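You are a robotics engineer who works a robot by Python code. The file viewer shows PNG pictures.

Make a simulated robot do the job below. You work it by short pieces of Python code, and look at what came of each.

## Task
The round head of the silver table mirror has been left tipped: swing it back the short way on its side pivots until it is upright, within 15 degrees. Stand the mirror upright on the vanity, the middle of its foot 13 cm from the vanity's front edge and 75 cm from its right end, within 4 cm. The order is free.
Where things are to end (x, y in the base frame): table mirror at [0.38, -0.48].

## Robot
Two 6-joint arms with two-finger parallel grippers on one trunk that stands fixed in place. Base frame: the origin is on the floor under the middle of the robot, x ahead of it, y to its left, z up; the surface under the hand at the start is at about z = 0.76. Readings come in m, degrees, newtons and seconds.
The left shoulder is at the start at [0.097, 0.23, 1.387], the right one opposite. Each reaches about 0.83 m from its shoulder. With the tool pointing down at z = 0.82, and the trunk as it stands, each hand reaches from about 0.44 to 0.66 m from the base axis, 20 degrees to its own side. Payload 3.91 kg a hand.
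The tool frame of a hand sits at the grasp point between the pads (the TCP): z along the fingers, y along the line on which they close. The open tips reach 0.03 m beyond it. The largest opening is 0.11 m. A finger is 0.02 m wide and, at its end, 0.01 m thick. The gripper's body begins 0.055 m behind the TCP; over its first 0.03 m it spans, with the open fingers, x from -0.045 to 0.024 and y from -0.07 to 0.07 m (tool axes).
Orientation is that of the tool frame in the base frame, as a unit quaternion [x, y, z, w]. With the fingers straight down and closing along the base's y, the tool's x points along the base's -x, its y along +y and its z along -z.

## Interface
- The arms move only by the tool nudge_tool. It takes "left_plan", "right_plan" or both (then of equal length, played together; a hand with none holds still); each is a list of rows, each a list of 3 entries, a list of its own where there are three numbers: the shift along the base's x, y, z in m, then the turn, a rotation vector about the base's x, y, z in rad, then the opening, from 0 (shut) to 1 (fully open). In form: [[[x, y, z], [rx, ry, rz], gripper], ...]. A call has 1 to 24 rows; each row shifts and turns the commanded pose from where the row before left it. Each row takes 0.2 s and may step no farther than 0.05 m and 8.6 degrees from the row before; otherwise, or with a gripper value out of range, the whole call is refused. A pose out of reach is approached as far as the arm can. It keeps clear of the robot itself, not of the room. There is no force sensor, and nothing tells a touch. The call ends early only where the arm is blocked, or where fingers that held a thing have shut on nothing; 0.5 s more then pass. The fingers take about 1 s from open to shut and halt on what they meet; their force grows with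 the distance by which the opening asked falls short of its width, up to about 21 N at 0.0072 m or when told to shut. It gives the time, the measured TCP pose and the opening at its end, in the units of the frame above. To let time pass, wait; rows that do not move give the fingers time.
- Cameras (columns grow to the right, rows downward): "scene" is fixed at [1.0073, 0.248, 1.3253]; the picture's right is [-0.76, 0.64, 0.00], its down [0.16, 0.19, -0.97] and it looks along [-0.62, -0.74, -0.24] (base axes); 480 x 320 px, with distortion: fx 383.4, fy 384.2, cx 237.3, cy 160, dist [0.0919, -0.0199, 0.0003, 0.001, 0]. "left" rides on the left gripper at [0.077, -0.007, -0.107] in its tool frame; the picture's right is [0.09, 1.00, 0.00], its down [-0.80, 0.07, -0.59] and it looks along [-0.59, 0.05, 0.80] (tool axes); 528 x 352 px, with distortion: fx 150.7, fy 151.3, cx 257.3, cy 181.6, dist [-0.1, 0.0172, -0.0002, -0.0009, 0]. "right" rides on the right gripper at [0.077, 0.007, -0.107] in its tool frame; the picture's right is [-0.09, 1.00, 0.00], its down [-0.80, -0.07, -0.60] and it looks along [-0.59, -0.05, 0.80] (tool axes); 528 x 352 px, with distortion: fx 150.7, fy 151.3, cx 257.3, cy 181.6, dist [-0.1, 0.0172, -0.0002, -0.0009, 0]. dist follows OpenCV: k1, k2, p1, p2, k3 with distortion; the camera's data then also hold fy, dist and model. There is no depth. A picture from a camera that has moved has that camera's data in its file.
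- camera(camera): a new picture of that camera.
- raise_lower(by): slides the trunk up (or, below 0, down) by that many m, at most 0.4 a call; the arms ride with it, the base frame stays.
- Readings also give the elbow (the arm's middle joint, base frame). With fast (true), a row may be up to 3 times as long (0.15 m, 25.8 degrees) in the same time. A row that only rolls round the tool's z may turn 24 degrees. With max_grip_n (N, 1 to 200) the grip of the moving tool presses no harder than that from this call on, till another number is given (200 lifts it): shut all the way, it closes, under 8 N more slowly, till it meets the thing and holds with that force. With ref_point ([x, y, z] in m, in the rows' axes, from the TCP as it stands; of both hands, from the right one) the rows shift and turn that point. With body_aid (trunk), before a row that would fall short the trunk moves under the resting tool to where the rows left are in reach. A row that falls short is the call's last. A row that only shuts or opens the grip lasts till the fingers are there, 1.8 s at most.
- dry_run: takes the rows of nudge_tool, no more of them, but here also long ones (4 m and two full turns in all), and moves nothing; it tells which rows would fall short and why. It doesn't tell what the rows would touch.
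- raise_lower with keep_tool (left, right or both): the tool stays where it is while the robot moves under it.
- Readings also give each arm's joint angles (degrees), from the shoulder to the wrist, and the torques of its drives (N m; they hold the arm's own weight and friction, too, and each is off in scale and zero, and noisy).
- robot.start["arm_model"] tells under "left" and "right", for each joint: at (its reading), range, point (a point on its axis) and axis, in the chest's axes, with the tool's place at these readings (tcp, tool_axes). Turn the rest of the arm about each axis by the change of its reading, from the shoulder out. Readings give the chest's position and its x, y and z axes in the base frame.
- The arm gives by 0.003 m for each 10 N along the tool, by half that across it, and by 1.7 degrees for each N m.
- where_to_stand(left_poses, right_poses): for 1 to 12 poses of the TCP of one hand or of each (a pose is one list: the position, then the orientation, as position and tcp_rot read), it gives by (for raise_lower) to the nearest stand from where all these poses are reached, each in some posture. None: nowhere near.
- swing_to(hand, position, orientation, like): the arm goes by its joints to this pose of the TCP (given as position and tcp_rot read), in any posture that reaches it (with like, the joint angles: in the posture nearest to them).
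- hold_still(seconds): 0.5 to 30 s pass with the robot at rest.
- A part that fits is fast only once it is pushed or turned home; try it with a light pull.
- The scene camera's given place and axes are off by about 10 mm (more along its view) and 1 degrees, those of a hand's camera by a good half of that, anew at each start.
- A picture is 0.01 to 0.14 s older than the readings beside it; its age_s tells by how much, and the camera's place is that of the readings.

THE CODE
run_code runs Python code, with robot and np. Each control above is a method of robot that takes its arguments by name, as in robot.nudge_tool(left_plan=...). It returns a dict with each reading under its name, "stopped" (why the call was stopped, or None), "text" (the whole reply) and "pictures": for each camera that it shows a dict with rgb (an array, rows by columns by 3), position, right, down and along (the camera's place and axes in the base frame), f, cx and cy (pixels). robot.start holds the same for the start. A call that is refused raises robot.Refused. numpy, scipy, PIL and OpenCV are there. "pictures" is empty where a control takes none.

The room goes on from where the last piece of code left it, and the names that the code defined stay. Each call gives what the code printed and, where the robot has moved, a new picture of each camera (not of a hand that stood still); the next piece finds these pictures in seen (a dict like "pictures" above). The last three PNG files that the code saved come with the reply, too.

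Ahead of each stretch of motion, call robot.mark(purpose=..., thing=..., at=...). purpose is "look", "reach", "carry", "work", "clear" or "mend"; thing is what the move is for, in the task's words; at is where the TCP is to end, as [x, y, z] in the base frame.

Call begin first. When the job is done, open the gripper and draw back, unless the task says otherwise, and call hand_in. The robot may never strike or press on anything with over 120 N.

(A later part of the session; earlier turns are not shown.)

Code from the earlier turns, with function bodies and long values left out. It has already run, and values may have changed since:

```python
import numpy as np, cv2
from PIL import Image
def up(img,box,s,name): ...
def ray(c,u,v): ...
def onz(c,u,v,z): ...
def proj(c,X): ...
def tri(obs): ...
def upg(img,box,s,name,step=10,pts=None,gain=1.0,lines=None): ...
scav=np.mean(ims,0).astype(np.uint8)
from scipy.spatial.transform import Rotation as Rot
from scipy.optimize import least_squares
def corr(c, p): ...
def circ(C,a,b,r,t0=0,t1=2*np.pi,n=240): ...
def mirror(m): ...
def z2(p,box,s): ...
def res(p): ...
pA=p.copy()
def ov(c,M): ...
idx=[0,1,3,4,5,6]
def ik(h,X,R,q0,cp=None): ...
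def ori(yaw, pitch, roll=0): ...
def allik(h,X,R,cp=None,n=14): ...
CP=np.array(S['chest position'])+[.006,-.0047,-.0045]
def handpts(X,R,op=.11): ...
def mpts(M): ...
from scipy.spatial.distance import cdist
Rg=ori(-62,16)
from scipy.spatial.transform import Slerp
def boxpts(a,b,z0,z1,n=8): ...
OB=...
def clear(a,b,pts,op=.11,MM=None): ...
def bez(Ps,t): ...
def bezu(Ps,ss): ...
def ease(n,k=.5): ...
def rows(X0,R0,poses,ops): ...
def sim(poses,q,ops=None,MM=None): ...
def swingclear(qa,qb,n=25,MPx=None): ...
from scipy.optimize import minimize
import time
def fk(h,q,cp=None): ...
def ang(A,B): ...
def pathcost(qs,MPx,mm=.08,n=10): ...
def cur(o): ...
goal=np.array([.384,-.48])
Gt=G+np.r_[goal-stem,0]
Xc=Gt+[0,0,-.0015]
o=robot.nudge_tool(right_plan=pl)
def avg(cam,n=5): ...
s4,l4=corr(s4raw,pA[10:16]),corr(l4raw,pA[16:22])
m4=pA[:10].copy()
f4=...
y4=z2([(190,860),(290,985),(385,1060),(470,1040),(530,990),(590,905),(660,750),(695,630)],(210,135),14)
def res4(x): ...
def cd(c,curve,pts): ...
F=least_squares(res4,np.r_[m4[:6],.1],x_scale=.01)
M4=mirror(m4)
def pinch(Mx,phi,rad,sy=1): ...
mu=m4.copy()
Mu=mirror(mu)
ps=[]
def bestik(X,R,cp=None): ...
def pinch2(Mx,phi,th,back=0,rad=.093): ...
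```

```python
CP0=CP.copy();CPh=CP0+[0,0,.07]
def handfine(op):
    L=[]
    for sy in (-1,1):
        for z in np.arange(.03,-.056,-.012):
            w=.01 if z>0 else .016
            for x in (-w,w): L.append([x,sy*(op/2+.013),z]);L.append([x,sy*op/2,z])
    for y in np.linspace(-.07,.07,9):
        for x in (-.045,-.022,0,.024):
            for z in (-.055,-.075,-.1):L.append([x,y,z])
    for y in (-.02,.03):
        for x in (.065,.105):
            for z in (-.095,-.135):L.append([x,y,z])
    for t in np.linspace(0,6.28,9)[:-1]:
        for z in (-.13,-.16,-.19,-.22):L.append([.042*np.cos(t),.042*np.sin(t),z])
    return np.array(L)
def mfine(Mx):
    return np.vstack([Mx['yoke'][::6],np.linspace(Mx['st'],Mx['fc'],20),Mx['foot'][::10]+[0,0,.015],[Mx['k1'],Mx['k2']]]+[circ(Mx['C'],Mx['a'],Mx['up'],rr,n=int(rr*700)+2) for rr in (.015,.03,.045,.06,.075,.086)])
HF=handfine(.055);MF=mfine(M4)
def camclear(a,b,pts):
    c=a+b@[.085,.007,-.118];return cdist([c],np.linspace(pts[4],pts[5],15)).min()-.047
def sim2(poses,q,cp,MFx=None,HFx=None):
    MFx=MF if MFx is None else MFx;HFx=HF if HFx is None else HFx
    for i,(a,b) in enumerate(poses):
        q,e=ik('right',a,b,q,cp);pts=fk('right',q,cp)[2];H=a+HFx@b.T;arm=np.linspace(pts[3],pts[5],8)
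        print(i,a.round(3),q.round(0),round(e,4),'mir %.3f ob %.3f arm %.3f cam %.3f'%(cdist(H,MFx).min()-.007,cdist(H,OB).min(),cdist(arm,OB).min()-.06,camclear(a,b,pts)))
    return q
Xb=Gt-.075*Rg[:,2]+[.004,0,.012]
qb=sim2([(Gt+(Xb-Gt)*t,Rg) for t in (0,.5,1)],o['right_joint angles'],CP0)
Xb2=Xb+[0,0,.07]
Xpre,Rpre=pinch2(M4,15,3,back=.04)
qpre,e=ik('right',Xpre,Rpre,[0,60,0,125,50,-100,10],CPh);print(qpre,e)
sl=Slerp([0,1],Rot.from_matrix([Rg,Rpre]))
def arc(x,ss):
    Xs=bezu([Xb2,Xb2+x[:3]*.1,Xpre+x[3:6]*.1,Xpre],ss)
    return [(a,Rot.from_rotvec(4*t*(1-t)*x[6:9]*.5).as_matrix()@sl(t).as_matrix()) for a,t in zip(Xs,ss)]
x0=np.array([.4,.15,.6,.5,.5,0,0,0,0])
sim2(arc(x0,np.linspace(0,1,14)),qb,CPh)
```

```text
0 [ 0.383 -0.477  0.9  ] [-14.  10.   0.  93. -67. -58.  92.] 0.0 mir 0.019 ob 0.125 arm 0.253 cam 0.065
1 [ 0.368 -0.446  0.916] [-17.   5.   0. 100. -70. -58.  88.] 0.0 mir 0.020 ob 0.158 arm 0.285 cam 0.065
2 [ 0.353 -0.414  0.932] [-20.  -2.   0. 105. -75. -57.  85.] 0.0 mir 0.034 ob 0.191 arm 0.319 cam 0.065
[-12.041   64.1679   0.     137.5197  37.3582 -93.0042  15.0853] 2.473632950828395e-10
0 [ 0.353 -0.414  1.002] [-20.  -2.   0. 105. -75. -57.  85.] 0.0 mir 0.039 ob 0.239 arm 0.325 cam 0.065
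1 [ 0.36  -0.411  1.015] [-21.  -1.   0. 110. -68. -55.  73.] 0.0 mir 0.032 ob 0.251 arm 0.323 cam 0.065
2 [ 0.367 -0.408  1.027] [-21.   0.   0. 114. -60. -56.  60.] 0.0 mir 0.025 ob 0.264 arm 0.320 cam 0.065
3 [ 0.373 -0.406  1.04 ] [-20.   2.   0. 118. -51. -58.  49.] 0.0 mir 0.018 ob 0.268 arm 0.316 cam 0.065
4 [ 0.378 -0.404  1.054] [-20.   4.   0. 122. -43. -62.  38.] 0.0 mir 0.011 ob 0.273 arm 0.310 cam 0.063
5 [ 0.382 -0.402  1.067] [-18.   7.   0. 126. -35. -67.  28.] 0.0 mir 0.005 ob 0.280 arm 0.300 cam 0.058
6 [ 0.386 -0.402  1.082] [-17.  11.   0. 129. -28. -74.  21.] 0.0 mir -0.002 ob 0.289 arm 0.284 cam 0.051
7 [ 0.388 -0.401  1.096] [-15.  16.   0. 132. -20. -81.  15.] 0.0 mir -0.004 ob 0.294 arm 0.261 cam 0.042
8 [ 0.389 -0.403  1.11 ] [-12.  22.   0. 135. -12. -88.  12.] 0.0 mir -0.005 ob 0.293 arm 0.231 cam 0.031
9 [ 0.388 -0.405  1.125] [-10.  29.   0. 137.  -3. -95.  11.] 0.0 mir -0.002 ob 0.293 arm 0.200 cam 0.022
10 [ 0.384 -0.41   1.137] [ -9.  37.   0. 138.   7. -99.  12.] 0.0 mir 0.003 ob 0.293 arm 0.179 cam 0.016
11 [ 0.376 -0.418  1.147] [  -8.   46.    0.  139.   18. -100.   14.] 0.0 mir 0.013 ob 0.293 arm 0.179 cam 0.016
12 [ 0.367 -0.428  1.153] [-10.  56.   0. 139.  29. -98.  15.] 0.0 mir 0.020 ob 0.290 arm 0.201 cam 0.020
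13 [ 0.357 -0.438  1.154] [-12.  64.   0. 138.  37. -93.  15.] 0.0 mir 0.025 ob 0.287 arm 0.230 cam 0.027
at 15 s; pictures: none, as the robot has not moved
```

```python
def ikf(X,R,q,cp):
    q=np.array(q,float)
    for it in range(12):
        a,b,_=fk('right',q,cp);Rm=R@b.T;e=np.r_[X-a,.1*np.array([Rm[2,1]-Rm[1,2],Rm[0,2]-Rm[2,0],Rm[1,0]-Rm[0,1]])]
        if np.linalg.norm(e)<1e-7:break
        J=np.zeros((6,6))
        for k,j in enumerate(idx):
            q2=q.copy();q2[j]+=.01;a2,b2,_=fk('right',q2,cp);Rm=b2@b.T
            J[:,k]=np.r_[a2-a,.1*np.array([Rm[2,1]-Rm[1,2],Rm[0,2]-Rm[2,0],Rm[1,0]-Rm[0,1]])]/.01
        d=np.linalg.solve(J.T@J+1e-10*np.eye(6),J.T@e);q[idx]+=d*min(1,15/np.abs(d).max())
    return q,np.linalg.norm(e)
Xb=Gt-.08*Rg[:,2]+[.008,.004,.012];Xb2=Xb+[0,0,.07]
qb=sim2([(Gt+(Xb-Gt)*t,Rg) for t in (0,.5,1)],o['right_joint angles'],CP0)
Xpre,Rpre=pinch2(M4,14,2,back=.035)
sl=Slerp([0,1],Rot.from_matrix([Rg,Rpre]))
def arc(x,ss,uni=True):
    C=[Xb2,Xb2+x[:3]*.1,Xpre+x[3:6]*.1,Xpre]
    return [(bez(C,t),Rot.from_rotvec(4*t*(1-t)*x[6:9]*.5).as_matrix()@sl(t).as_matrix()) for t in ss]
def f(x):
    ps=arc(x,np.linspace(0,1,16));q=qb;pen=0;L=A=0
    for i,(a,b) in enumerate(ps):
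        q,e=ikf(a,b,q,CPh);pts=fk('right',q,CPh)[2]
        pen+=e**2+max(0,.028-(cdist(a+HF@b.T,MF).min()-.007))**2+max(0,.02-camclear(a,b,pts))**2+(max(0,q[3]-141)*.004)**2+(max(0,-q[1]-10)*.002)**2+(max(0,q[1]-80)*.002)**2
        if i:L+=np.linalg.norm(a-ps[i-1][0])**2;A+=ang(b,ps[i-1][1])**2
    return np.sqrt(15*L)+.12*np.sqrt(15*A)+500*pen
t0=time.time();oo=minimize(f,np.array([.3,.3,.7,.3,.6,.3,0,0,0]),method='SLSQP',options=dict(maxiter=30,eps=1e-3));print(oo.x,oo.fun,time.time()-t0)
xa=oo.x;sim2(arc(xa,np.linspace(0,1,21)),qb,CPh)
```

```text
0 [ 0.383 -0.477  0.9  ] [-14.  10.   0.  93. -67. -58.  92.] 0.0 mir 0.019 ob 0.125 arm 0.253 cam 0.065
1 [ 0.369 -0.442  0.917] [-17.   4.   0. 100. -71. -58.  88.] 0.0 mir 0.020 ob 0.162 arm 0.289 cam 0.065
2 [ 0.355 -0.406  0.934] [-20.  -3.   0. 106. -76. -56.  84.] 0.0 mir 0.040 ob 0.199 arm 0.328 cam 0.065
[ 0.1663  1.1106  0.9454  0.8174  0.4713  0.4764 -0.0354 -0.2621  0.2571] 0.4770798531756292 10.548628091812134
0 [ 0.355 -0.406  1.004] [-20.  -3.   0. 106. -76. -56.  84.] 0.0 mir 0.045 ob 0.245 arm 0.334 cam 0.065
1 [ 0.357 -0.39   1.018] [-22.  -6.   0. 110. -74. -52.  77.] 0.0 mir 0.050 ob 0.266 arm 0.345 cam 0.065
2 [ 0.361 -0.378  1.032] [-23.  -7.   0. 114. -71. -49.  69.] 0.0 mir 0.052 ob 0.285 arm 0.354 cam 0.065
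3 [ 0.365 -0.369  1.046] [-24.  -9.   0. 118. -66. -47.  59.] 0.0 mir 0.051 ob 0.293 arm 0.360 cam 0.065
4 [ 0.369 -0.362  1.06 ] [-24.  -9.   0. 121. -60. -46.  49.] 0.0 mir 0.049 ob 0.299 arm 0.363 cam 0.065
5 [ 0.374 -0.357  1.073] [-24.  -9.   0. 124. -53. -47.  39.] 0.0 mir 0.045 ob 0.305 arm 0.364 cam 0.065
6 [ 0.379 -0.355  1.086] [-24.  -7.   0. 128. -47. -49.  30.] 0.0 mir 0.039 ob 0.311 arm 0.363 cam 0.065
7 [ 0.383 -0.354  1.098] [-22.  -5.   0. 131. -40. -53.  23.] 0.0 mir 0.034 ob 0.316 arm 0.359 cam 0.063
8 [ 0.387 -0.356  1.11 ] [-21.  -2.   0. 133. -35. -58.  16.] 0.0 mir 0.032 ob 0.318 arm 0.350 cam 0.061
9 [ 0.391 -0.359  1.12 ] [-19.   2.   0. 136. -30. -64.  12.] 0.0 mir 0.029 ob 0.320 arm 0.334 cam 0.056
10 [ 0.395 -0.363  1.13 ] [-17.   6.   0. 138. -25. -71.   9.] 0.0 mir 0.026 ob 0.322 arm 0.312 cam 0.050
11 [ 0.397 -0.368  1.139] [-14.  12.   0. 139. -19. -77.   7.] 0.0 mir 0.026 ob 0.318 arm 0.282 cam 0.044
12 [ 0.399 -0.375  1.146] [-12.  18.   0. 140. -14. -83.   7.] 0.0 mir 0.028 ob 0.314 arm 0.248 cam 0.036
13 [ 0.399 -0.382  1.152] [-11.  24.   0. 141.  -8. -89.   8.] 0.0 mir 0.030 ob 0.310 arm 0.217 cam 0.029
14 [ 0.399 -0.39   1.157] [ -9.  31.   0. 141.  -1. -93.   9.] 0.0 mir 0.031 ob 0.307 arm 0.193 cam 0.024
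15 [ 0.397 -0.398  1.16 ] [ -8.  37.   0. 141.   6. -95.  10.] 0.0 mir 0.031 ob 0.304 arm 0.178 cam 0.021
16 [ 0.393 -0.407  1.162] [ -8.  43.   0. 141.  13. -97.  12.] 0.0 mir 0.031 ob 0.302 arm 0.175 cam 0.019
17 [ 0.388 -0.415  1.162] [ -8.  49.   0. 140.  19. -97.  13.] 0.0 mir 0.030 ob 0.299 arm 0.180 cam 0.019
18 [ 0.381 -0.423  1.16 ] [ -8.  54.   0. 139.  26. -97.  14.] 0.0 mir 0.028 ob 0.296 arm 0.193 cam 0.020
19 [ 0.372 -0.431  1.156] [ -9.  58.   0. 138.  31. -96.  14.] 0.0 mir 0.025 ob 0.292 arm 0.208 cam 0.021
20 [ 0.361 -0.439  1.15 ] [-10.  61.   0. 136.  36. -96.  13.] 0.0 mir 0.023 ob 0.288 arm 0.223 cam 0.022
at 15 s; pictures: none, as the robot has not moved
```

```python
robot.mark(purpose='clear',thing='table mirror',at=Xb.tolist())
Xd=Xc+[0,0,-.001]
poses=[(Xd,Rg),(Xd,Rg)]+[(bez([Xd,Xd-.045*Rg[:,2],Xb],t),Rg) for t in ease(4,.7)]
plan=rows(Xc,Rg,poses,[0,.5,.5,.5,.5,.5])
t=robot.dry_run(right_plan=plan)['text'];print(t)
if 'would fall short' not in t:
    o=robot.nudge_tool(right_plan=plan);print(o['text'])
```

```text
every row is in reach
clock: 17.8
left_position: [0.6178, -0.1059, 1.3549]
left_tcp_rot: [0.0, 1.0, 0.002, -0.003]
left_opening: 0.1101
left_joint angles: [103.8, -12.6, 0.0, 21.4, 21.1, -115.7, 37.3]
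left_joint torques: [18.88, 9.31, -0.46, 4.01, 0.27, 0.14, -0.03]
left_elbow: [0.3941, 0.0505, 1.438]
right_position: [0.3542, -0.4059, 0.9331]
right_tcp_rot: [0.412, 0.682, -0.313, 0.517]
right_opening: 0.0543
right_joint angles: [-19.8, -2.6, 0.0, 104.4, -76.2, -56.7, 85.6]
right_joint torques: [1.92, -0.64, 0.72, 7.67, -1.12, 0.06, 0.1]
right_elbow: [-0.0193, -0.2134, 1.0316]
right joints allow a turn about the tool's z of: [80.0, -250.0]
trunk travel left (down, up): [-0.861, 0.079]
chest position: [0.0045, -0.0015, 1.3655]
chest axes: [[1.0, 0.0, -0.0033], [0.0, 1.0, 0.0014], [0.0033, -0.0014, 1.0]]
at 18 s; pictures: scene, right
```

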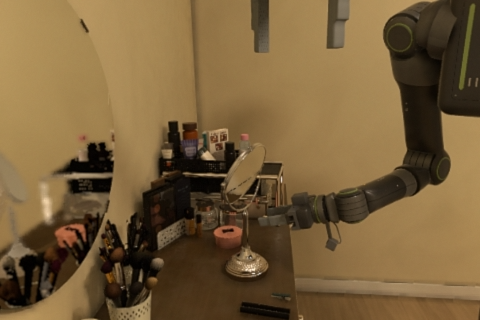

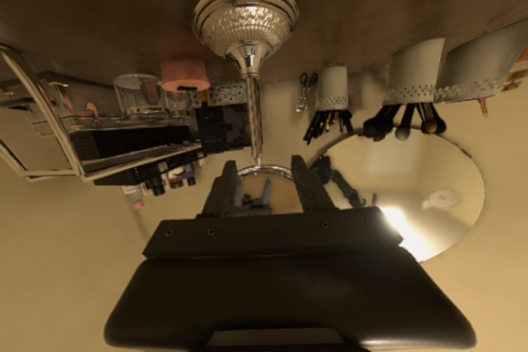

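```python
V5=dict(seen);o5=o
Xon,Ron=pinch2(M4,14,2)
robot.mark(purpose='reach',thing='round head of the table mirror',at=Xon.tolist())
o=robot.raise_lower(by=.07);print(o['text'])
Xn,Rn=cur(o);print(Xn-Xb2)
ssA=ease(19,.35);posesA=arc(xa,ssA)
planA=rows(Xb2,Rg,posesA,[.5]*19);print(max(np.linalg.norm(r_[0]) for r_ in planA),np.degrees(max(np.linalg.norm(r_[1]) for r_ in planA)))
print(robot.dry_run(right_plan=planA)['text'])
s6=corr(avg('scene'),pA[10:16]);r6=corr(avg('right',3),pA[22:28]);l6=corr(avg('left',3),pA[16:22]);r5=corr(V5['right'],pA[22:28])
upg(s6['rgb'],(205,130,305,290),7,'s.png',gain=1.4,lines=ov(s6,M4),step=5)
upg(r6['rgb'],(150,0,380,230),5,'r.png',gain=1.4,lines=ov(r6,M4)[:3]+ov(r6,M4)[4:],step=10)
upg(l6['rgb'],(60,0,220,80),7,'l.png',gain=1.4,lines=ov(l6,M4))
```

```text
clock: 19.2
left_position: [0.6181, -0.1071, 1.4238]
left_tcp_rot: [0.0, 1.0, 0.002, -0.003]
left_opening: 0.1101
left_joint angles: [103.6, -12.7, 0.0, 21.8, 21.0, -115.9, 37.3]
left_joint torques: [19.6, 9.38, -0.4, 4.04, 0.3, 0.02, -0.02]
left_elbow: [0.3983, 0.0553, 1.5063]
right_position: [0.3546, -0.405, 1.0024]
right_tcp_rot: [0.412, 0.682, -0.313, 0.517]
right_opening: 0.0543
right_joint angles: [-19.8, -2.7, 0.0, 104.3, -76.3, -56.7, 85.6]
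right_joint torques: [0.04, -0.91, 0.43, 8.83, -0.88, 0.01, 0.01]
right_elbow: [-0.0187, -0.2154, 1.0995]
trunk travel left (down, up): [-0.931, 0.009]
chest position: [0.0055, -0.0026, 1.4359]
chest axes: [[1.0, 0.0, -0.0036], [0.0, 1.0, 0.0015], [0.0036, -0.0015, 1.0]]
[ 0.0001  0.0006 -0.0015]
0.016917637630410008 5.50595840839974
every row is in reach
at 19 s; pictures: scene, right, left, s.png, r.png, l.png
```

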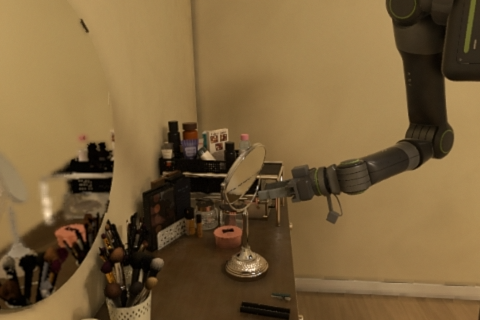

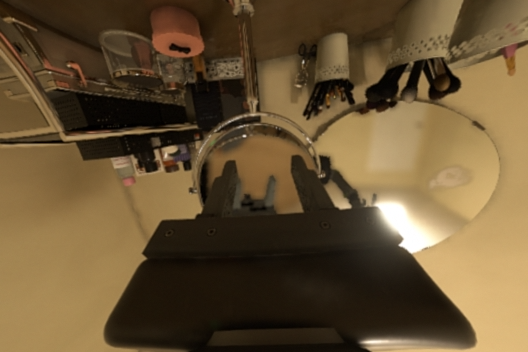

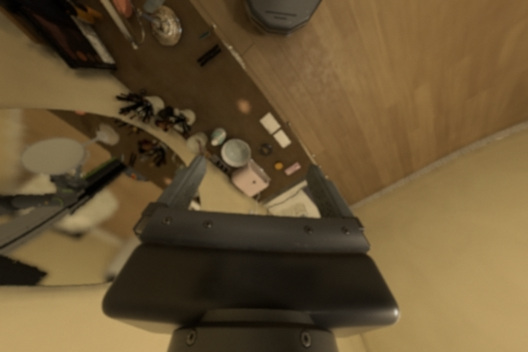

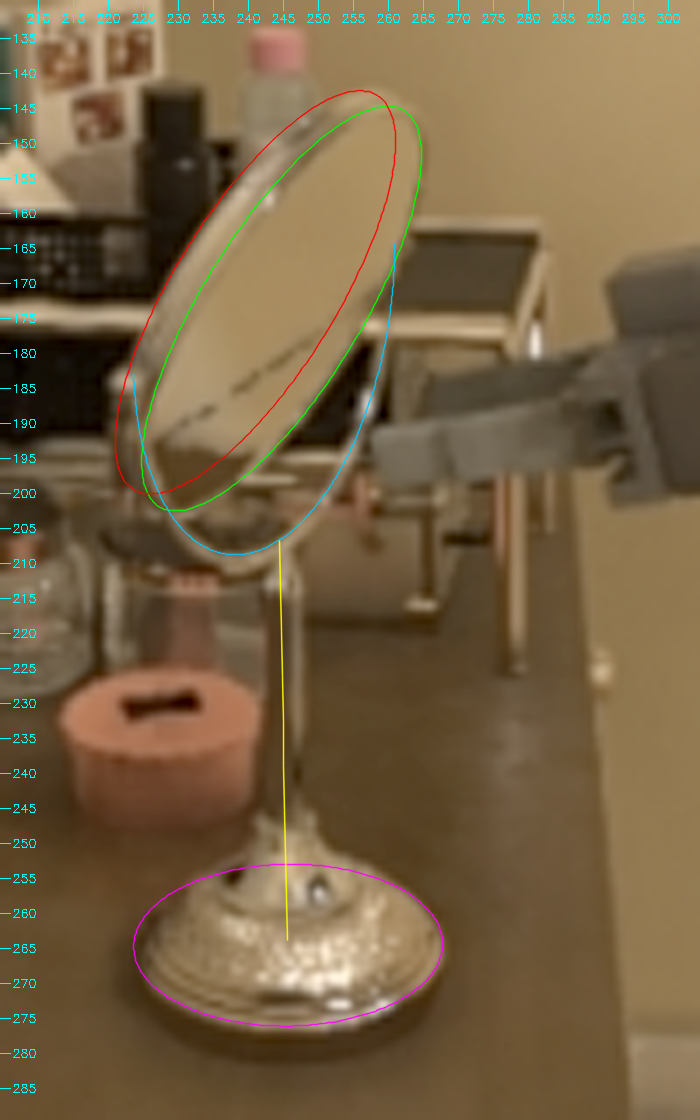

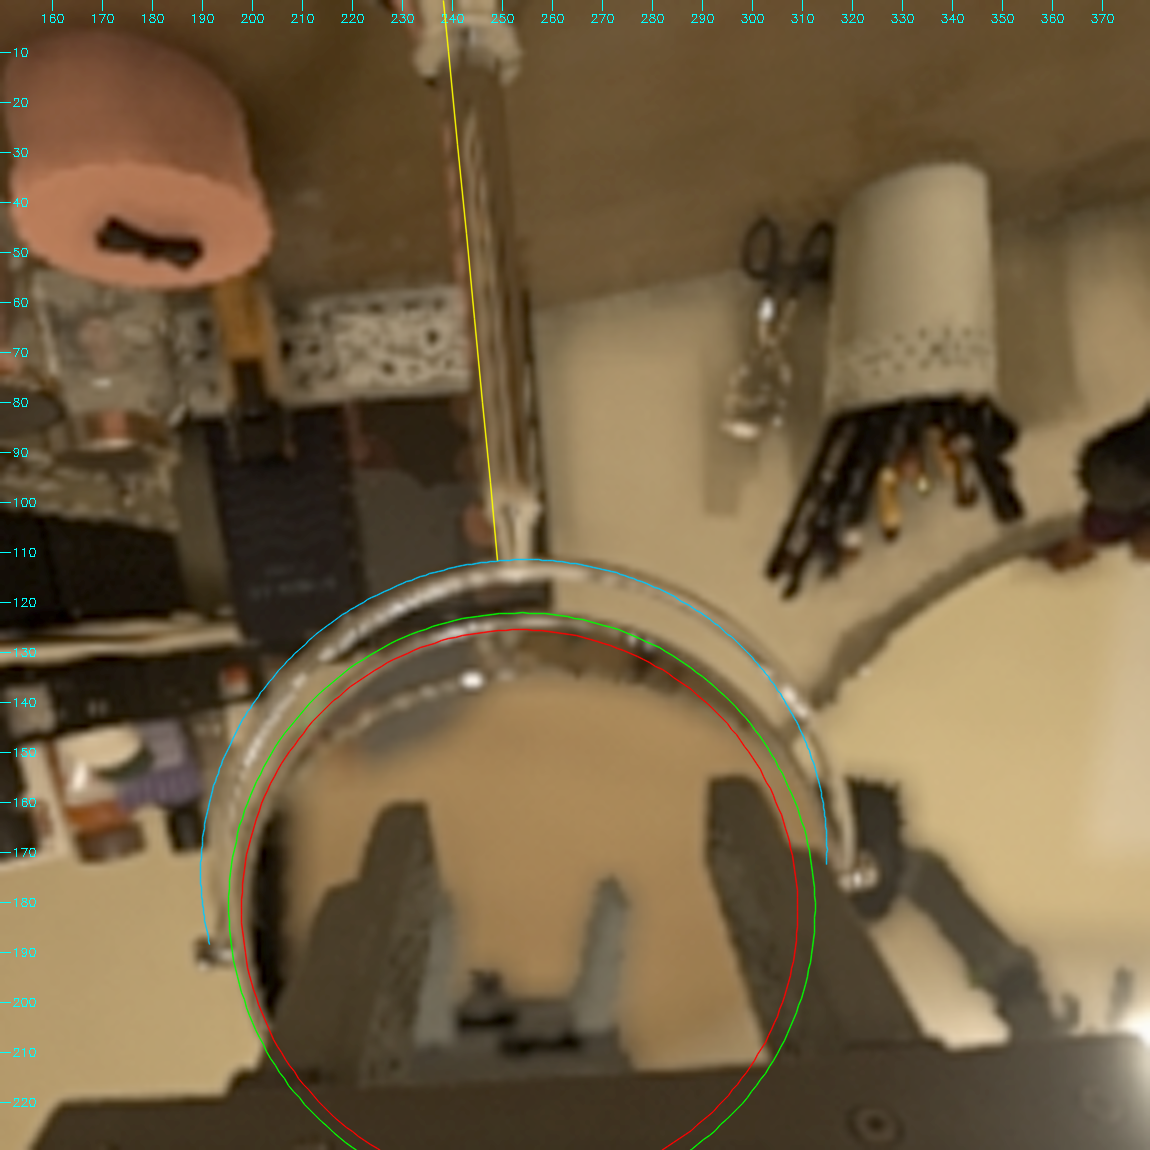

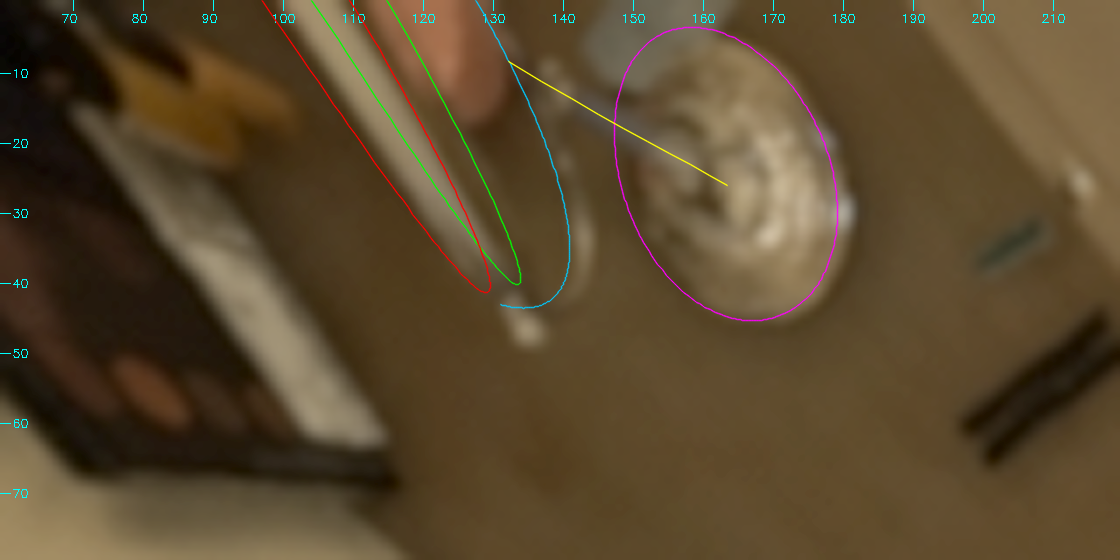

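```python
y6=z2([(222,860),(250,755),(298,682),(400,610),(510,574),(580,575),(700,615),(790,693),(838,800)],(150,0),5)
f6=z2([(400,660),(470,630),(545,622),(640,640),(720,678)],(150,0),5)
def res6(x):
    m=pA[:10].copy();m[:8]=x[:8];Mx=mirror(m)
    sx=corr(s6,np.r_[x[8:10],0,0,0,0]);lx=corr(l6,np.r_[x[10:12],0,0,0,0]);rx=corr(r6,np.r_[x[12:14],0,0,0,0])
    return np.r_[cd(sx,Mx['front'],f4),cd(sx,Mx['yoke'],y4),proj(sx,Mx['k1'])[0]-[222.3,183.8],(proj(lx,Mx['k1'])[0]-[134.7,46.3])*.6,
      cd(rx,Mx['yoke'],y6),cd(rx,Mx['front'],f6)*.7,proj(rx,Mx['k1'])[0]-[321,175.3],proj(rx,Mx['k2'])[0]-[191,190],cd(rx,np.linspace(Mx['st'],Mx['fc'],20),[(252.5,110),(243,12)]),x[8:10]/.003,x[10:12]/.006,x[12:14]/.005]
F=least_squares(res6,np.r_[m4[:8],np.zeros(6)],x_scale=.01);print(F.x,np.degrees(F.x[3:5]),np.std(F.fun))
m6=m4.copy();m6[:8]=F.x[:8];M6=mirror(m6);MF=mfine(M6)
Xpre,Rpre=pinch2(M6,14,2,back=.036);sl=Slerp([0,1],Rot.from_matrix([Rg,Rpre]))
posesA=arc(xa,ssA);sim2(posesA,o['right_joint angles'],CPh)
planA=rows(Xb2,Rg,posesA,[.5]*19)
t=robot.dry_run(right_plan=planA)['text'];print(t)
mc=min(cdist(a+HF@b.T,MF).min()-.007 for a,b in posesA)
if 'would fall short' not in t and mc>.019:
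    o=robot.nudge_tool(right_plan=planA);print(o['text'])
```

```text
[ 0.3909 -0.4788  1.0358  0.3303  0.4037  0.0851  0.0923  0.0975  0.0033  0.0001 -0.0003 -0.0019  0.002  -0.0001] [18.9243 23.1308] 0.5608411603621128
0 [ 0.357 -0.394  1.014] [-22.  -5.   0. 109. -75. -53.  79.] 0.0 mir 0.049 ob 0.261 arm 0.342 cam 0.065
1 [ 0.359 -0.383  1.026] [-23.  -7.   0. 112. -72. -50.  72.] 0.0 mir 0.050 ob 0.277 arm 0.350 cam 0.065
2 [ 0.363 -0.373  1.04 ] [-24.  -8.   0. 116. -69. -47.  64.] 0.0 mir 0.051 ob 0.290 arm 0.357 cam 0.065
3 [ 0.368 -0.364  1.054] [-24.  -9.   0. 119. -63. -46.  54.] 0.0 mir 0.049 ob 0.297 arm 0.362 cam 0.065
4 [ 0.373 -0.358  1.069] [-24.  -9.   0. 123. -56. -46.  43.] 0.0 mir 0.046 ob 0.304 arm 0.365 cam 0.065
5 [ 0.378 -0.355  1.084] [-24.  -8.   0. 127. -48. -48.  32.] 0.0 mir 0.040 ob 0.311 arm 0.365 cam 0.065
6 [ 0.384 -0.353  1.099] [-22.  -6.   0. 131. -41. -53.  22.] 0.0 mir 0.033 ob 0.316 arm 0.361 cam 0.063
7 [ 0.389 -0.355  1.113] [-20.  -2.   0. 134. -34. -59.  15.] 0.0 mir 0.030 ob 0.319 arm 0.349 cam 0.060
8 [ 0.394 -0.358  1.126] [-18.   3.   0. 137. -28. -67.  10.] 0.0 mir 0.026 ob 0.322 arm 0.328 cam 0.054
9 [ 0.398 -0.364  1.138] [-15.   9.   0. 139. -22. -75.   7.] 0.0 mir 0.024 ob 0.322 arm 0.296 cam 0.046
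10 [ 0.4   -0.371  1.147] [-12.  16.   0. 140. -15. -83.   6.] 0.0 mir 0.026 ob 0.317 arm 0.255 cam 0.037
11 [ 0.401 -0.38   1.155] [-10.  24.   0. 141.  -8. -89.   7.] 0.0 mir 0.030 ob 0.313 arm 0.217 cam 0.028
12 [ 0.4   -0.389  1.161] [ -8.  31.   0. 142.   0. -94.   8.] 0.0 mir 0.031 ob 0.310 arm 0.189 cam 0.022
13 [ 0.398 -0.398  1.164] [ -7.  39.   0. 141.   8. -97.  10.] 0.0 mir 0.031 ob 0.307 arm 0.175 cam 0.018
14 [ 0.393 -0.407  1.165] [ -7.  45.   0. 141.  16. -98.  12.] 0.0 mir 0.031 ob 0.305 arm 0.174 cam 0.017
15 [ 0.387 -0.416  1.165] [ -7.  50.   0. 140.  22. -99.  13.] 0.0 mir 0.029 ob 0.303 arm 0.182 cam 0.018
16 [ 0.38  -0.423  1.162] [ -7.  55.   0. 139.  28. -98.  13.] 0.0 mir 0.027 ob 0.300 arm 0.195 cam 0.018
17 [ 0.372 -0.43   1.158] [ -8.  58.   0. 138.  33. -98.  13.] 0.0 mir 0.024 ob 0.296 arm 0.208 cam 0.019
18 [ 0.363 -0.435  1.153] [ -9.  61.   0. 137.  36. -97.  12.] 0.0 mir 0.023 ob 0.293 arm 0.219 cam 0.019
every row is in reach
clock: 23.5
left_position: [0.6196, -0.1066, 1.4253]
left_tcp_rot: [-0.001, 1.0, 0.002, -0.003]
left_opening: 0.1101
left_joint angles: [103.4, -12.5, 0.0, 22.4, 21.0, -116.3, 37.3]
left_joint torques: [18.93, 9.35, -0.63, 4.19, 0.2, 0.14, -0.09]
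left_elbow: [0.3957, 0.0552, 1.5043]
right_position: [0.3615, -0.4362, 1.1518]
right_tcp_rot: [-0.184, 0.954, -0.177, 0.154]
right_opening: 0.0543
right_joint angles: [-10.0, 60.9, 0.0, 136.4, 35.8, -95.6, 11.9]
right_joint torques: [2.73, 10.65, 0.5, 3.45, -0.54, 0.11, 0.01]
right_elbow: [0.0542, -0.5396, 1.2676]
right joints allow a turn about the tool's z of: [160.0, -180.0]
trunk travel left (down, up): [-0.931, 0.009]
chest position: [0.0058, -0.0035, 1.4366]
chest axes: [[1.0, 0.0, -0.0036], [0.0, 1.0, 0.0028], [0.0036, -0.0028, 1.0]]
at 23 s; pictures: scene, right
```

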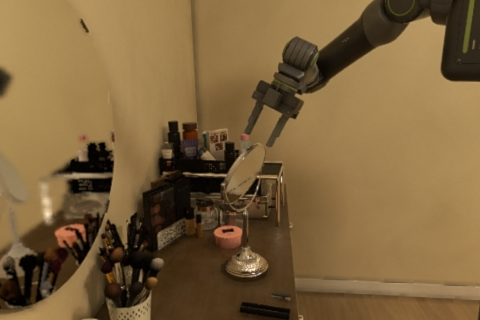

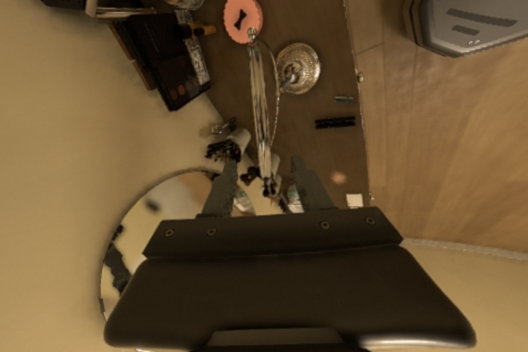

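```python
o7=o;r7=corr(avg('right',3),pA[22:28]);s7=corr(avg('scene',3),pA[10:16]);Xn,Rn=cur(o)
upg(r7['rgb'],(200,15,340,220),6,'r.png',gain=1.3,lines=ov(r7,M6),step=10,pts=proj(r7,[Xn,Xn+.03*Rn[:,2],Xn+Rn@[.01,.027,.03],Xn+Rn@[.01,-.027,.03],M6['k1'],M6['k2']]))
upg(r7['rgb'],(200,15,340,220),6,'r2.png',gain=1.3,step=10)
upg(s7['rgb'],(205,70,315,220),7,'s.png',gain=1.3,step=10)
```

```text
at 23 s; pictures: r.png, r2.png, s.png
```

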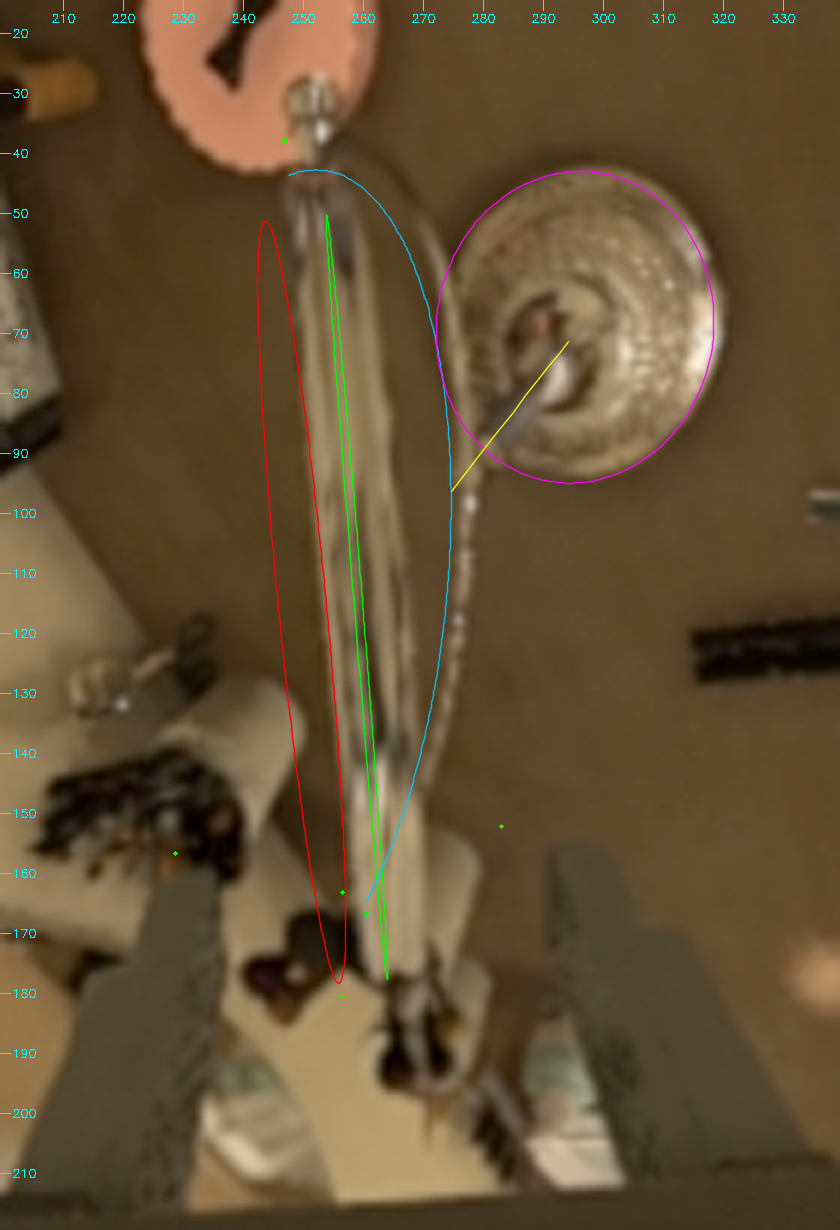

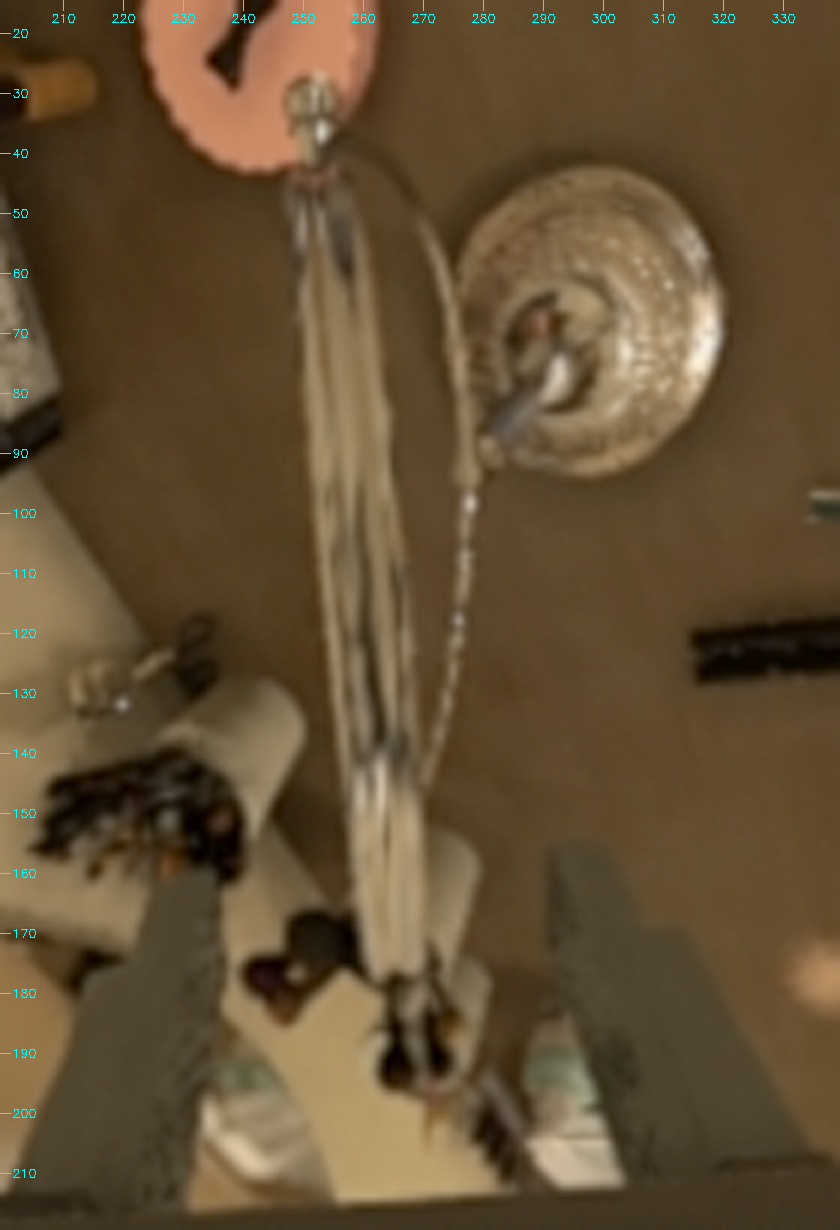

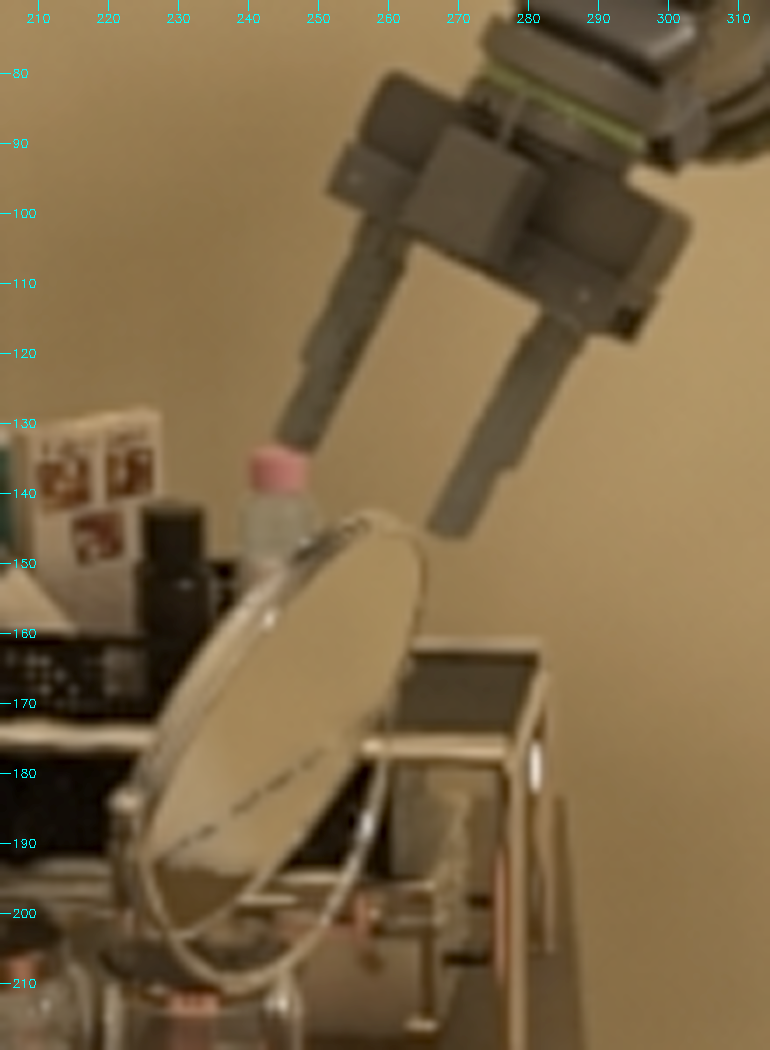

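```python
m7=m6.copy();m7[:3]=[.3875,-.4797,1.0345];m7[4]=np.radians(23.3);M7=mirror(m7)
Xon,Ron=pinch2(M7,14,1,rad=.093)
print(Xon,Rpre.T@(Xon-Xpre))
ss=ease(4,.7);sl2=Slerp([0,1],Rot.from_matrix([Rpre,Ron]))
poses=[(Xpre+(Xon-Xpre)*t,sl2(min(t,1)).as_matrix()) for t in ss];poses.append(poses[-1])
plan=rows(Xpre,Rpre,poses,[.47,.42,.37,.33,0])
t=robot.dry_run(right_plan=plan)['text'];print(t)
robot.mark(purpose='reach',thing='round head of the table mirror',at=Xon.tolist())
if 'would fall short' not in t:
    o=robot.nudge_tool(right_plan=plan,max_grip_n=14);print(o['text'])
    s8=corr(avg('scene',3),pA[10:16]);upg(s8['rgb'],(205,80,315,290),6,'s.png',gain=1.3,step=10,lines=ov(s8,M4)[2:])
```

```text
[ 0.374  -0.4454  1.1199] [0.002  0.001  0.0365]
every row is in reach
clock: 25.9
left_position: [0.6196, -0.107, 1.4252]
left_tcp_rot: [0.0, 1.0, 0.003, -0.003]
left_opening: 0.1101
left_joint angles: [103.4, -12.5, 0.0, 22.5, 21.0, -116.3, 37.4]
left_joint torques: [18.72, 9.17, -0.53, 4.54, 0.22, 0.04, -0.03]
left_elbow: [0.3957, 0.0552, 1.5043]
right_position: [0.3723, -0.4467, 1.1181]
right_tcp_rot: [-0.184, 0.954, -0.18, 0.153]
right_opening: 0.0123
right_joint angles: [-10.7, 54.2, 0.0, 130.7, 29.7, -92.8, 4.8]
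right_joint torques: [3.55, 8.76, 0.67, 5.26, -0.35, 0.17, -0.06]
right_elbow: [0.0456, -0.5214, 1.2336]
right joints allow a turn about the tool's z of: [160.0, -170.0]
trunk travel left (down, up): [-0.931, 0.009]
chest position: [0.006, -0.0037, 1.4365]
chest axes: [[1.0, -0.0001, -0.0037], [0.0001, 1.0, 0.003], [0.0037, -0.003, 1.0]]
at 26 s; pictures: scene, right, s.png
```

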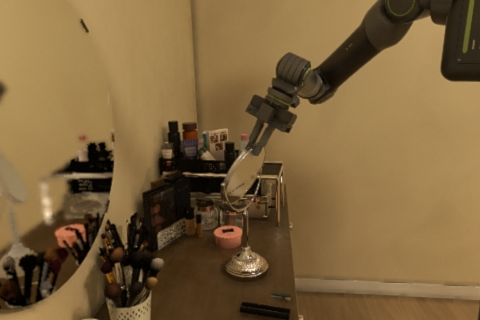

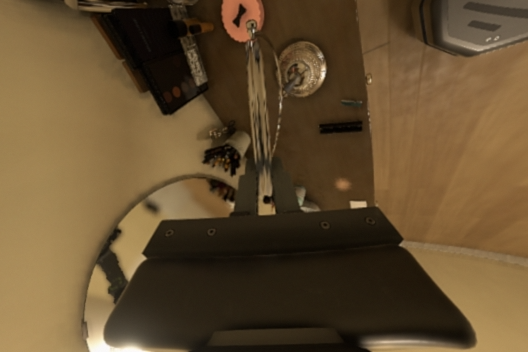

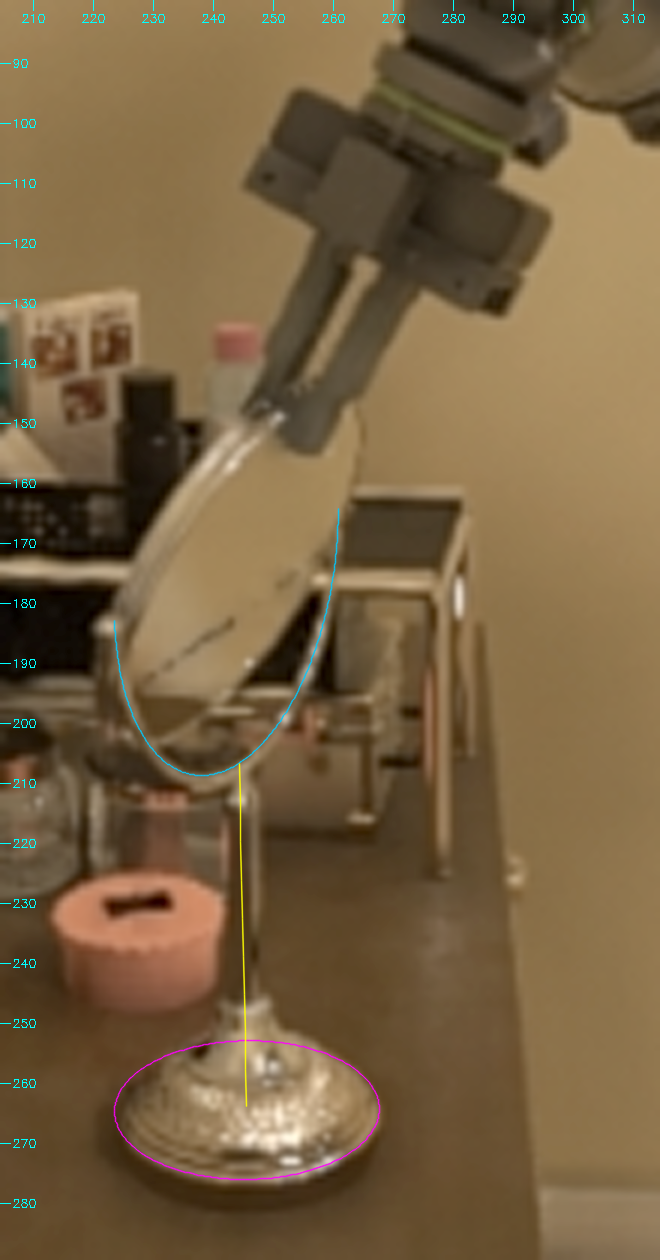

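```python
poses=[]
for t in ease(9,.8):
    m=m7.copy();m[4]=m7[4]*(1-t);poses.append(pinch2(mirror(m),14,1,rad=.093))
Xup,Rup=poses[-1]
plan=rows(Xon,Ron,poses,[0]*9)
t=robot.dry_run(right_plan=plan)['text'];print(t)
robot.mark(purpose='work',thing='round head of the table mirror',at=Xup.tolist())
if 'would fall short' not in t:
    o=robot.nudge_tool(right_plan=plan);print(o['text'])
    mu=m4.copy();mu[4]=0;Mu=mirror(mu)
    s9=corr(avg('scene',3),pA[10:16]);upg(s9['rgb'],(195,80,305,290),6,'s.png',gain=1.3,step=10,lines=ov(s9,Mu))
    upg(s9['rgb'],(195,80,305,290),6,'s2.png',gain=1.3,step=10)
```

```text
every row is in reach
clock: 27.9
left_position: [0.6199, -0.1067, 1.4253]
left_tcp_rot: [-0.001, 1.0, 0.002, -0.003]
left_opening: 0.1101
left_joint angles: [103.4, -12.5, 0.0, 22.5, 21.0, -116.3, 37.3]
left_joint torques: [18.65, 9.18, -0.47, 4.43, 0.24, 0.04, -0.04]
left_elbow: [0.3957, 0.0552, 1.5043]
right_position: [0.3857, -0.4806, 1.1256]
right_tcp_rot: [-0.162, 0.979, 0.018, 0.124]
right_opening: 0.0123
right_joint angles: [-12.2, 74.8, 0.0, 114.2, 70.7, -70.7, 1.8]
right_joint torques: [3.59, 12.19, 0.81, 3.44, 0.16, 0.14, 0.1]
right_elbow: [0.0587, -0.5734, 1.3432]
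right joints allow a turn about the tool's z of: [170.0, -170.0]
trunk travel left (down, up): [-0.931, 0.009]
chest position: [0.0067, -0.0038, 1.4369]
chest axes: [[1.0, 0.0001, -0.0036], [-0.0001, 1.0, 0.0033], [0.0036, -0.0033, 1.0]]
at 28 s; pictures: scene, right, s.png, s2.png
```

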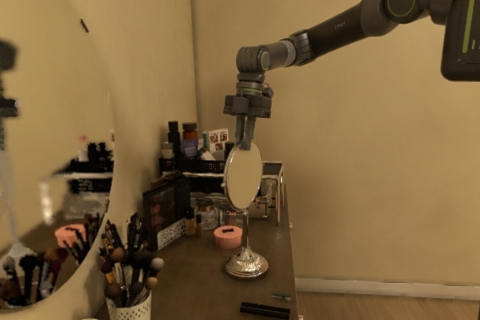

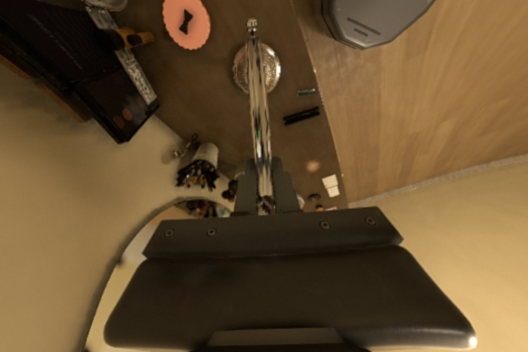

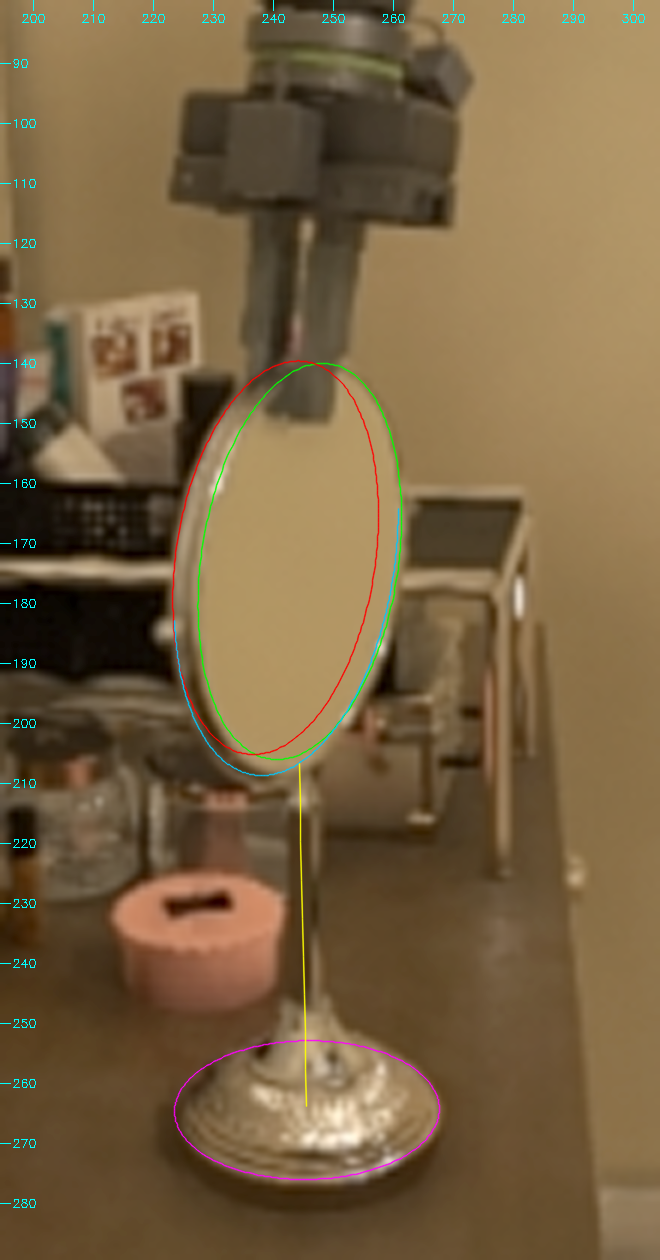

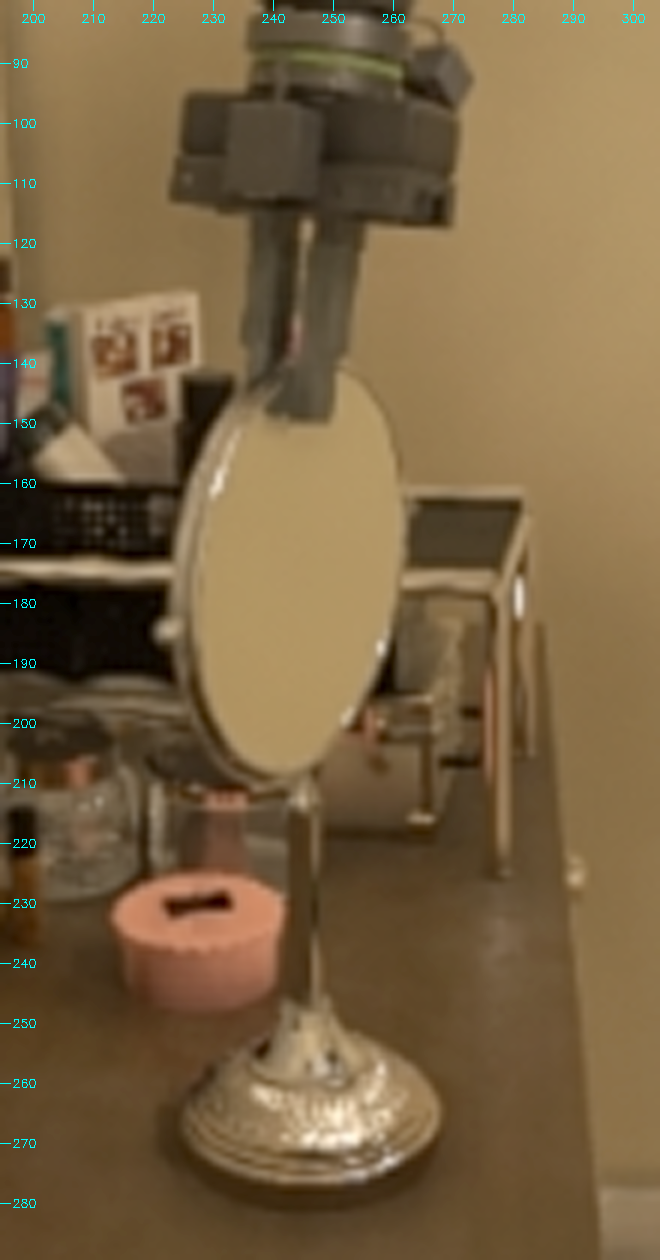

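```python
m=m7.copy();m[4]=0;Mz=mirror(m)
Xoff=Xup+[0,0,.135]+.012*Mz['a']
poses=[(Xup,Rup)]+[(Xup+(Xoff-Xup)*t,pinch(Mz,14*(1-t),.1)[1]) for t in ease(7,.8)]
sim2(poses,o['right_joint angles'],CPh,mfine(Mz))
plan=rows(Xup,Rup,poses,[.5,.6,.7,.8,.9,1,1,1])
t=robot.dry_run(right_plan=plan)['text'];print(t)
robot.mark(purpose='clear',thing='round head of the table mirror',at=Xoff.tolist())
if 'would fall short' not in t:
    o=robot.nudge_tool(right_plan=plan);print(o['text'])
    sA=corr(avg('scene',6),pA[10:16]);rA=corr(avg('right',3),pA[22:28]+[0,0,0,-.005,0,0])
    upg(sA['rgb'],(195,120,305,290),6,'s.png',gain=1.3,step=10,lines=ov(sA,Mu))
    upg(rA['rgb'],(170,20,370,220),5,'r.png',gain=1.3,step=10,lines=ov(rA,Mz)+[(proj(rA,circ(np.array([.38,-.48,.775]),np.array([1,0,0]),np.array([0,1,0]),.04)),(255,255,255))])
    Image.fromarray(cv2.resize(np.vstack([scav[100:,60:330],sA['rgb'][100:,60:330]]),None,fx=3,fy=3,interpolation=cv2.INTER_CUBIC)).save('cmp.png')
```

```text
0 [ 0.386 -0.48   1.127] [-12.  75.   0. 114.  72. -71.   2.] 0.0 mir 0.021 ob 0.253 arm 0.252 cam 0.049
1 [ 0.387 -0.48   1.137] [-11.  77.   0. 115.  73. -72.   2.] 0.0 mir 0.021 ob 0.263 arm 0.257 cam 0.048
2 [ 0.388 -0.479  1.157] [ -9.  79.   0. 115.  76. -76.   4.] 0.0 mir 0.021 ob 0.284 arm 0.266 cam 0.045
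3 [ 0.391 -0.479  1.182] [ -6.  82.   0. 115.  79. -80.   5.] 0.0 mir 0.034 ob 0.304 arm 0.275 cam 0.039
4 [ 0.393 -0.478  1.208] [ -1.  83.   0. 115.  83. -87.   6.] 0.0 mir 0.056 ob 0.319 arm 0.281 cam 0.032
5 [ 0.395 -0.477  1.233] [  4.  83.   0. 114.  85. -94.   7.] 0.0 mir 0.080 ob 0.335 arm 0.282 cam 0.022
6 [ 0.396 -0.477  1.253] [   9.   82.    0.  114.   86. -100.    7.] 0.0 mir 0.099 ob 0.347 arm 0.280 cam 0.012
7 [ 0.397 -0.476  1.262] [  11.   82.    0.  113.   87. -103.    8.] 0.0 mir 0.108 ob 0.354 arm 0.279 cam 0.007
every row is in reach
clock: 31.2
left_position: [0.6186, -0.1064, 1.425]
left_tcp_rot: [-0.001, 1.0, 0.002, -0.003]
left_opening: 0.1101
left_joint angles: [103.3, -12.5, 0.0, 22.8, 21.0, -116.5, 37.4]
left_joint torques: [19.59, 9.03, -0.59, 4.1, 0.26, 0.05, -0.02]
left_elbow: [0.3948, 0.0538, 1.5048]
right_position: [0.3974, -0.4779, 1.2602]
right_tcp_rot: [-0.163, 0.987, 0.001, 0.003]
right_opening: 0.1098
right_joint angles: [10.1, 82.4, 0.0, 113.3, 86.9, -101.3, 7.3]
right_joint torques: [6.24, 13.98, 0.81, 1.17, 0.02, 0.06, -0.04]
right_elbow: [0.1274, -0.5822, 1.3954]
right joints allow a turn about the tool's z of: [160.0, -170.0]
trunk travel left (down, up): [-0.931, 0.009]
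chest position: [0.0064, -0.0055, 1.4362]
chest axes: [[1.0, 0.0, -0.0042], [0.0, 1.0, 0.0031], [0.0042, -0.0031, 1.0]]
at 31 s; pictures: scene, right, s.png, r.png, cmp.png
```

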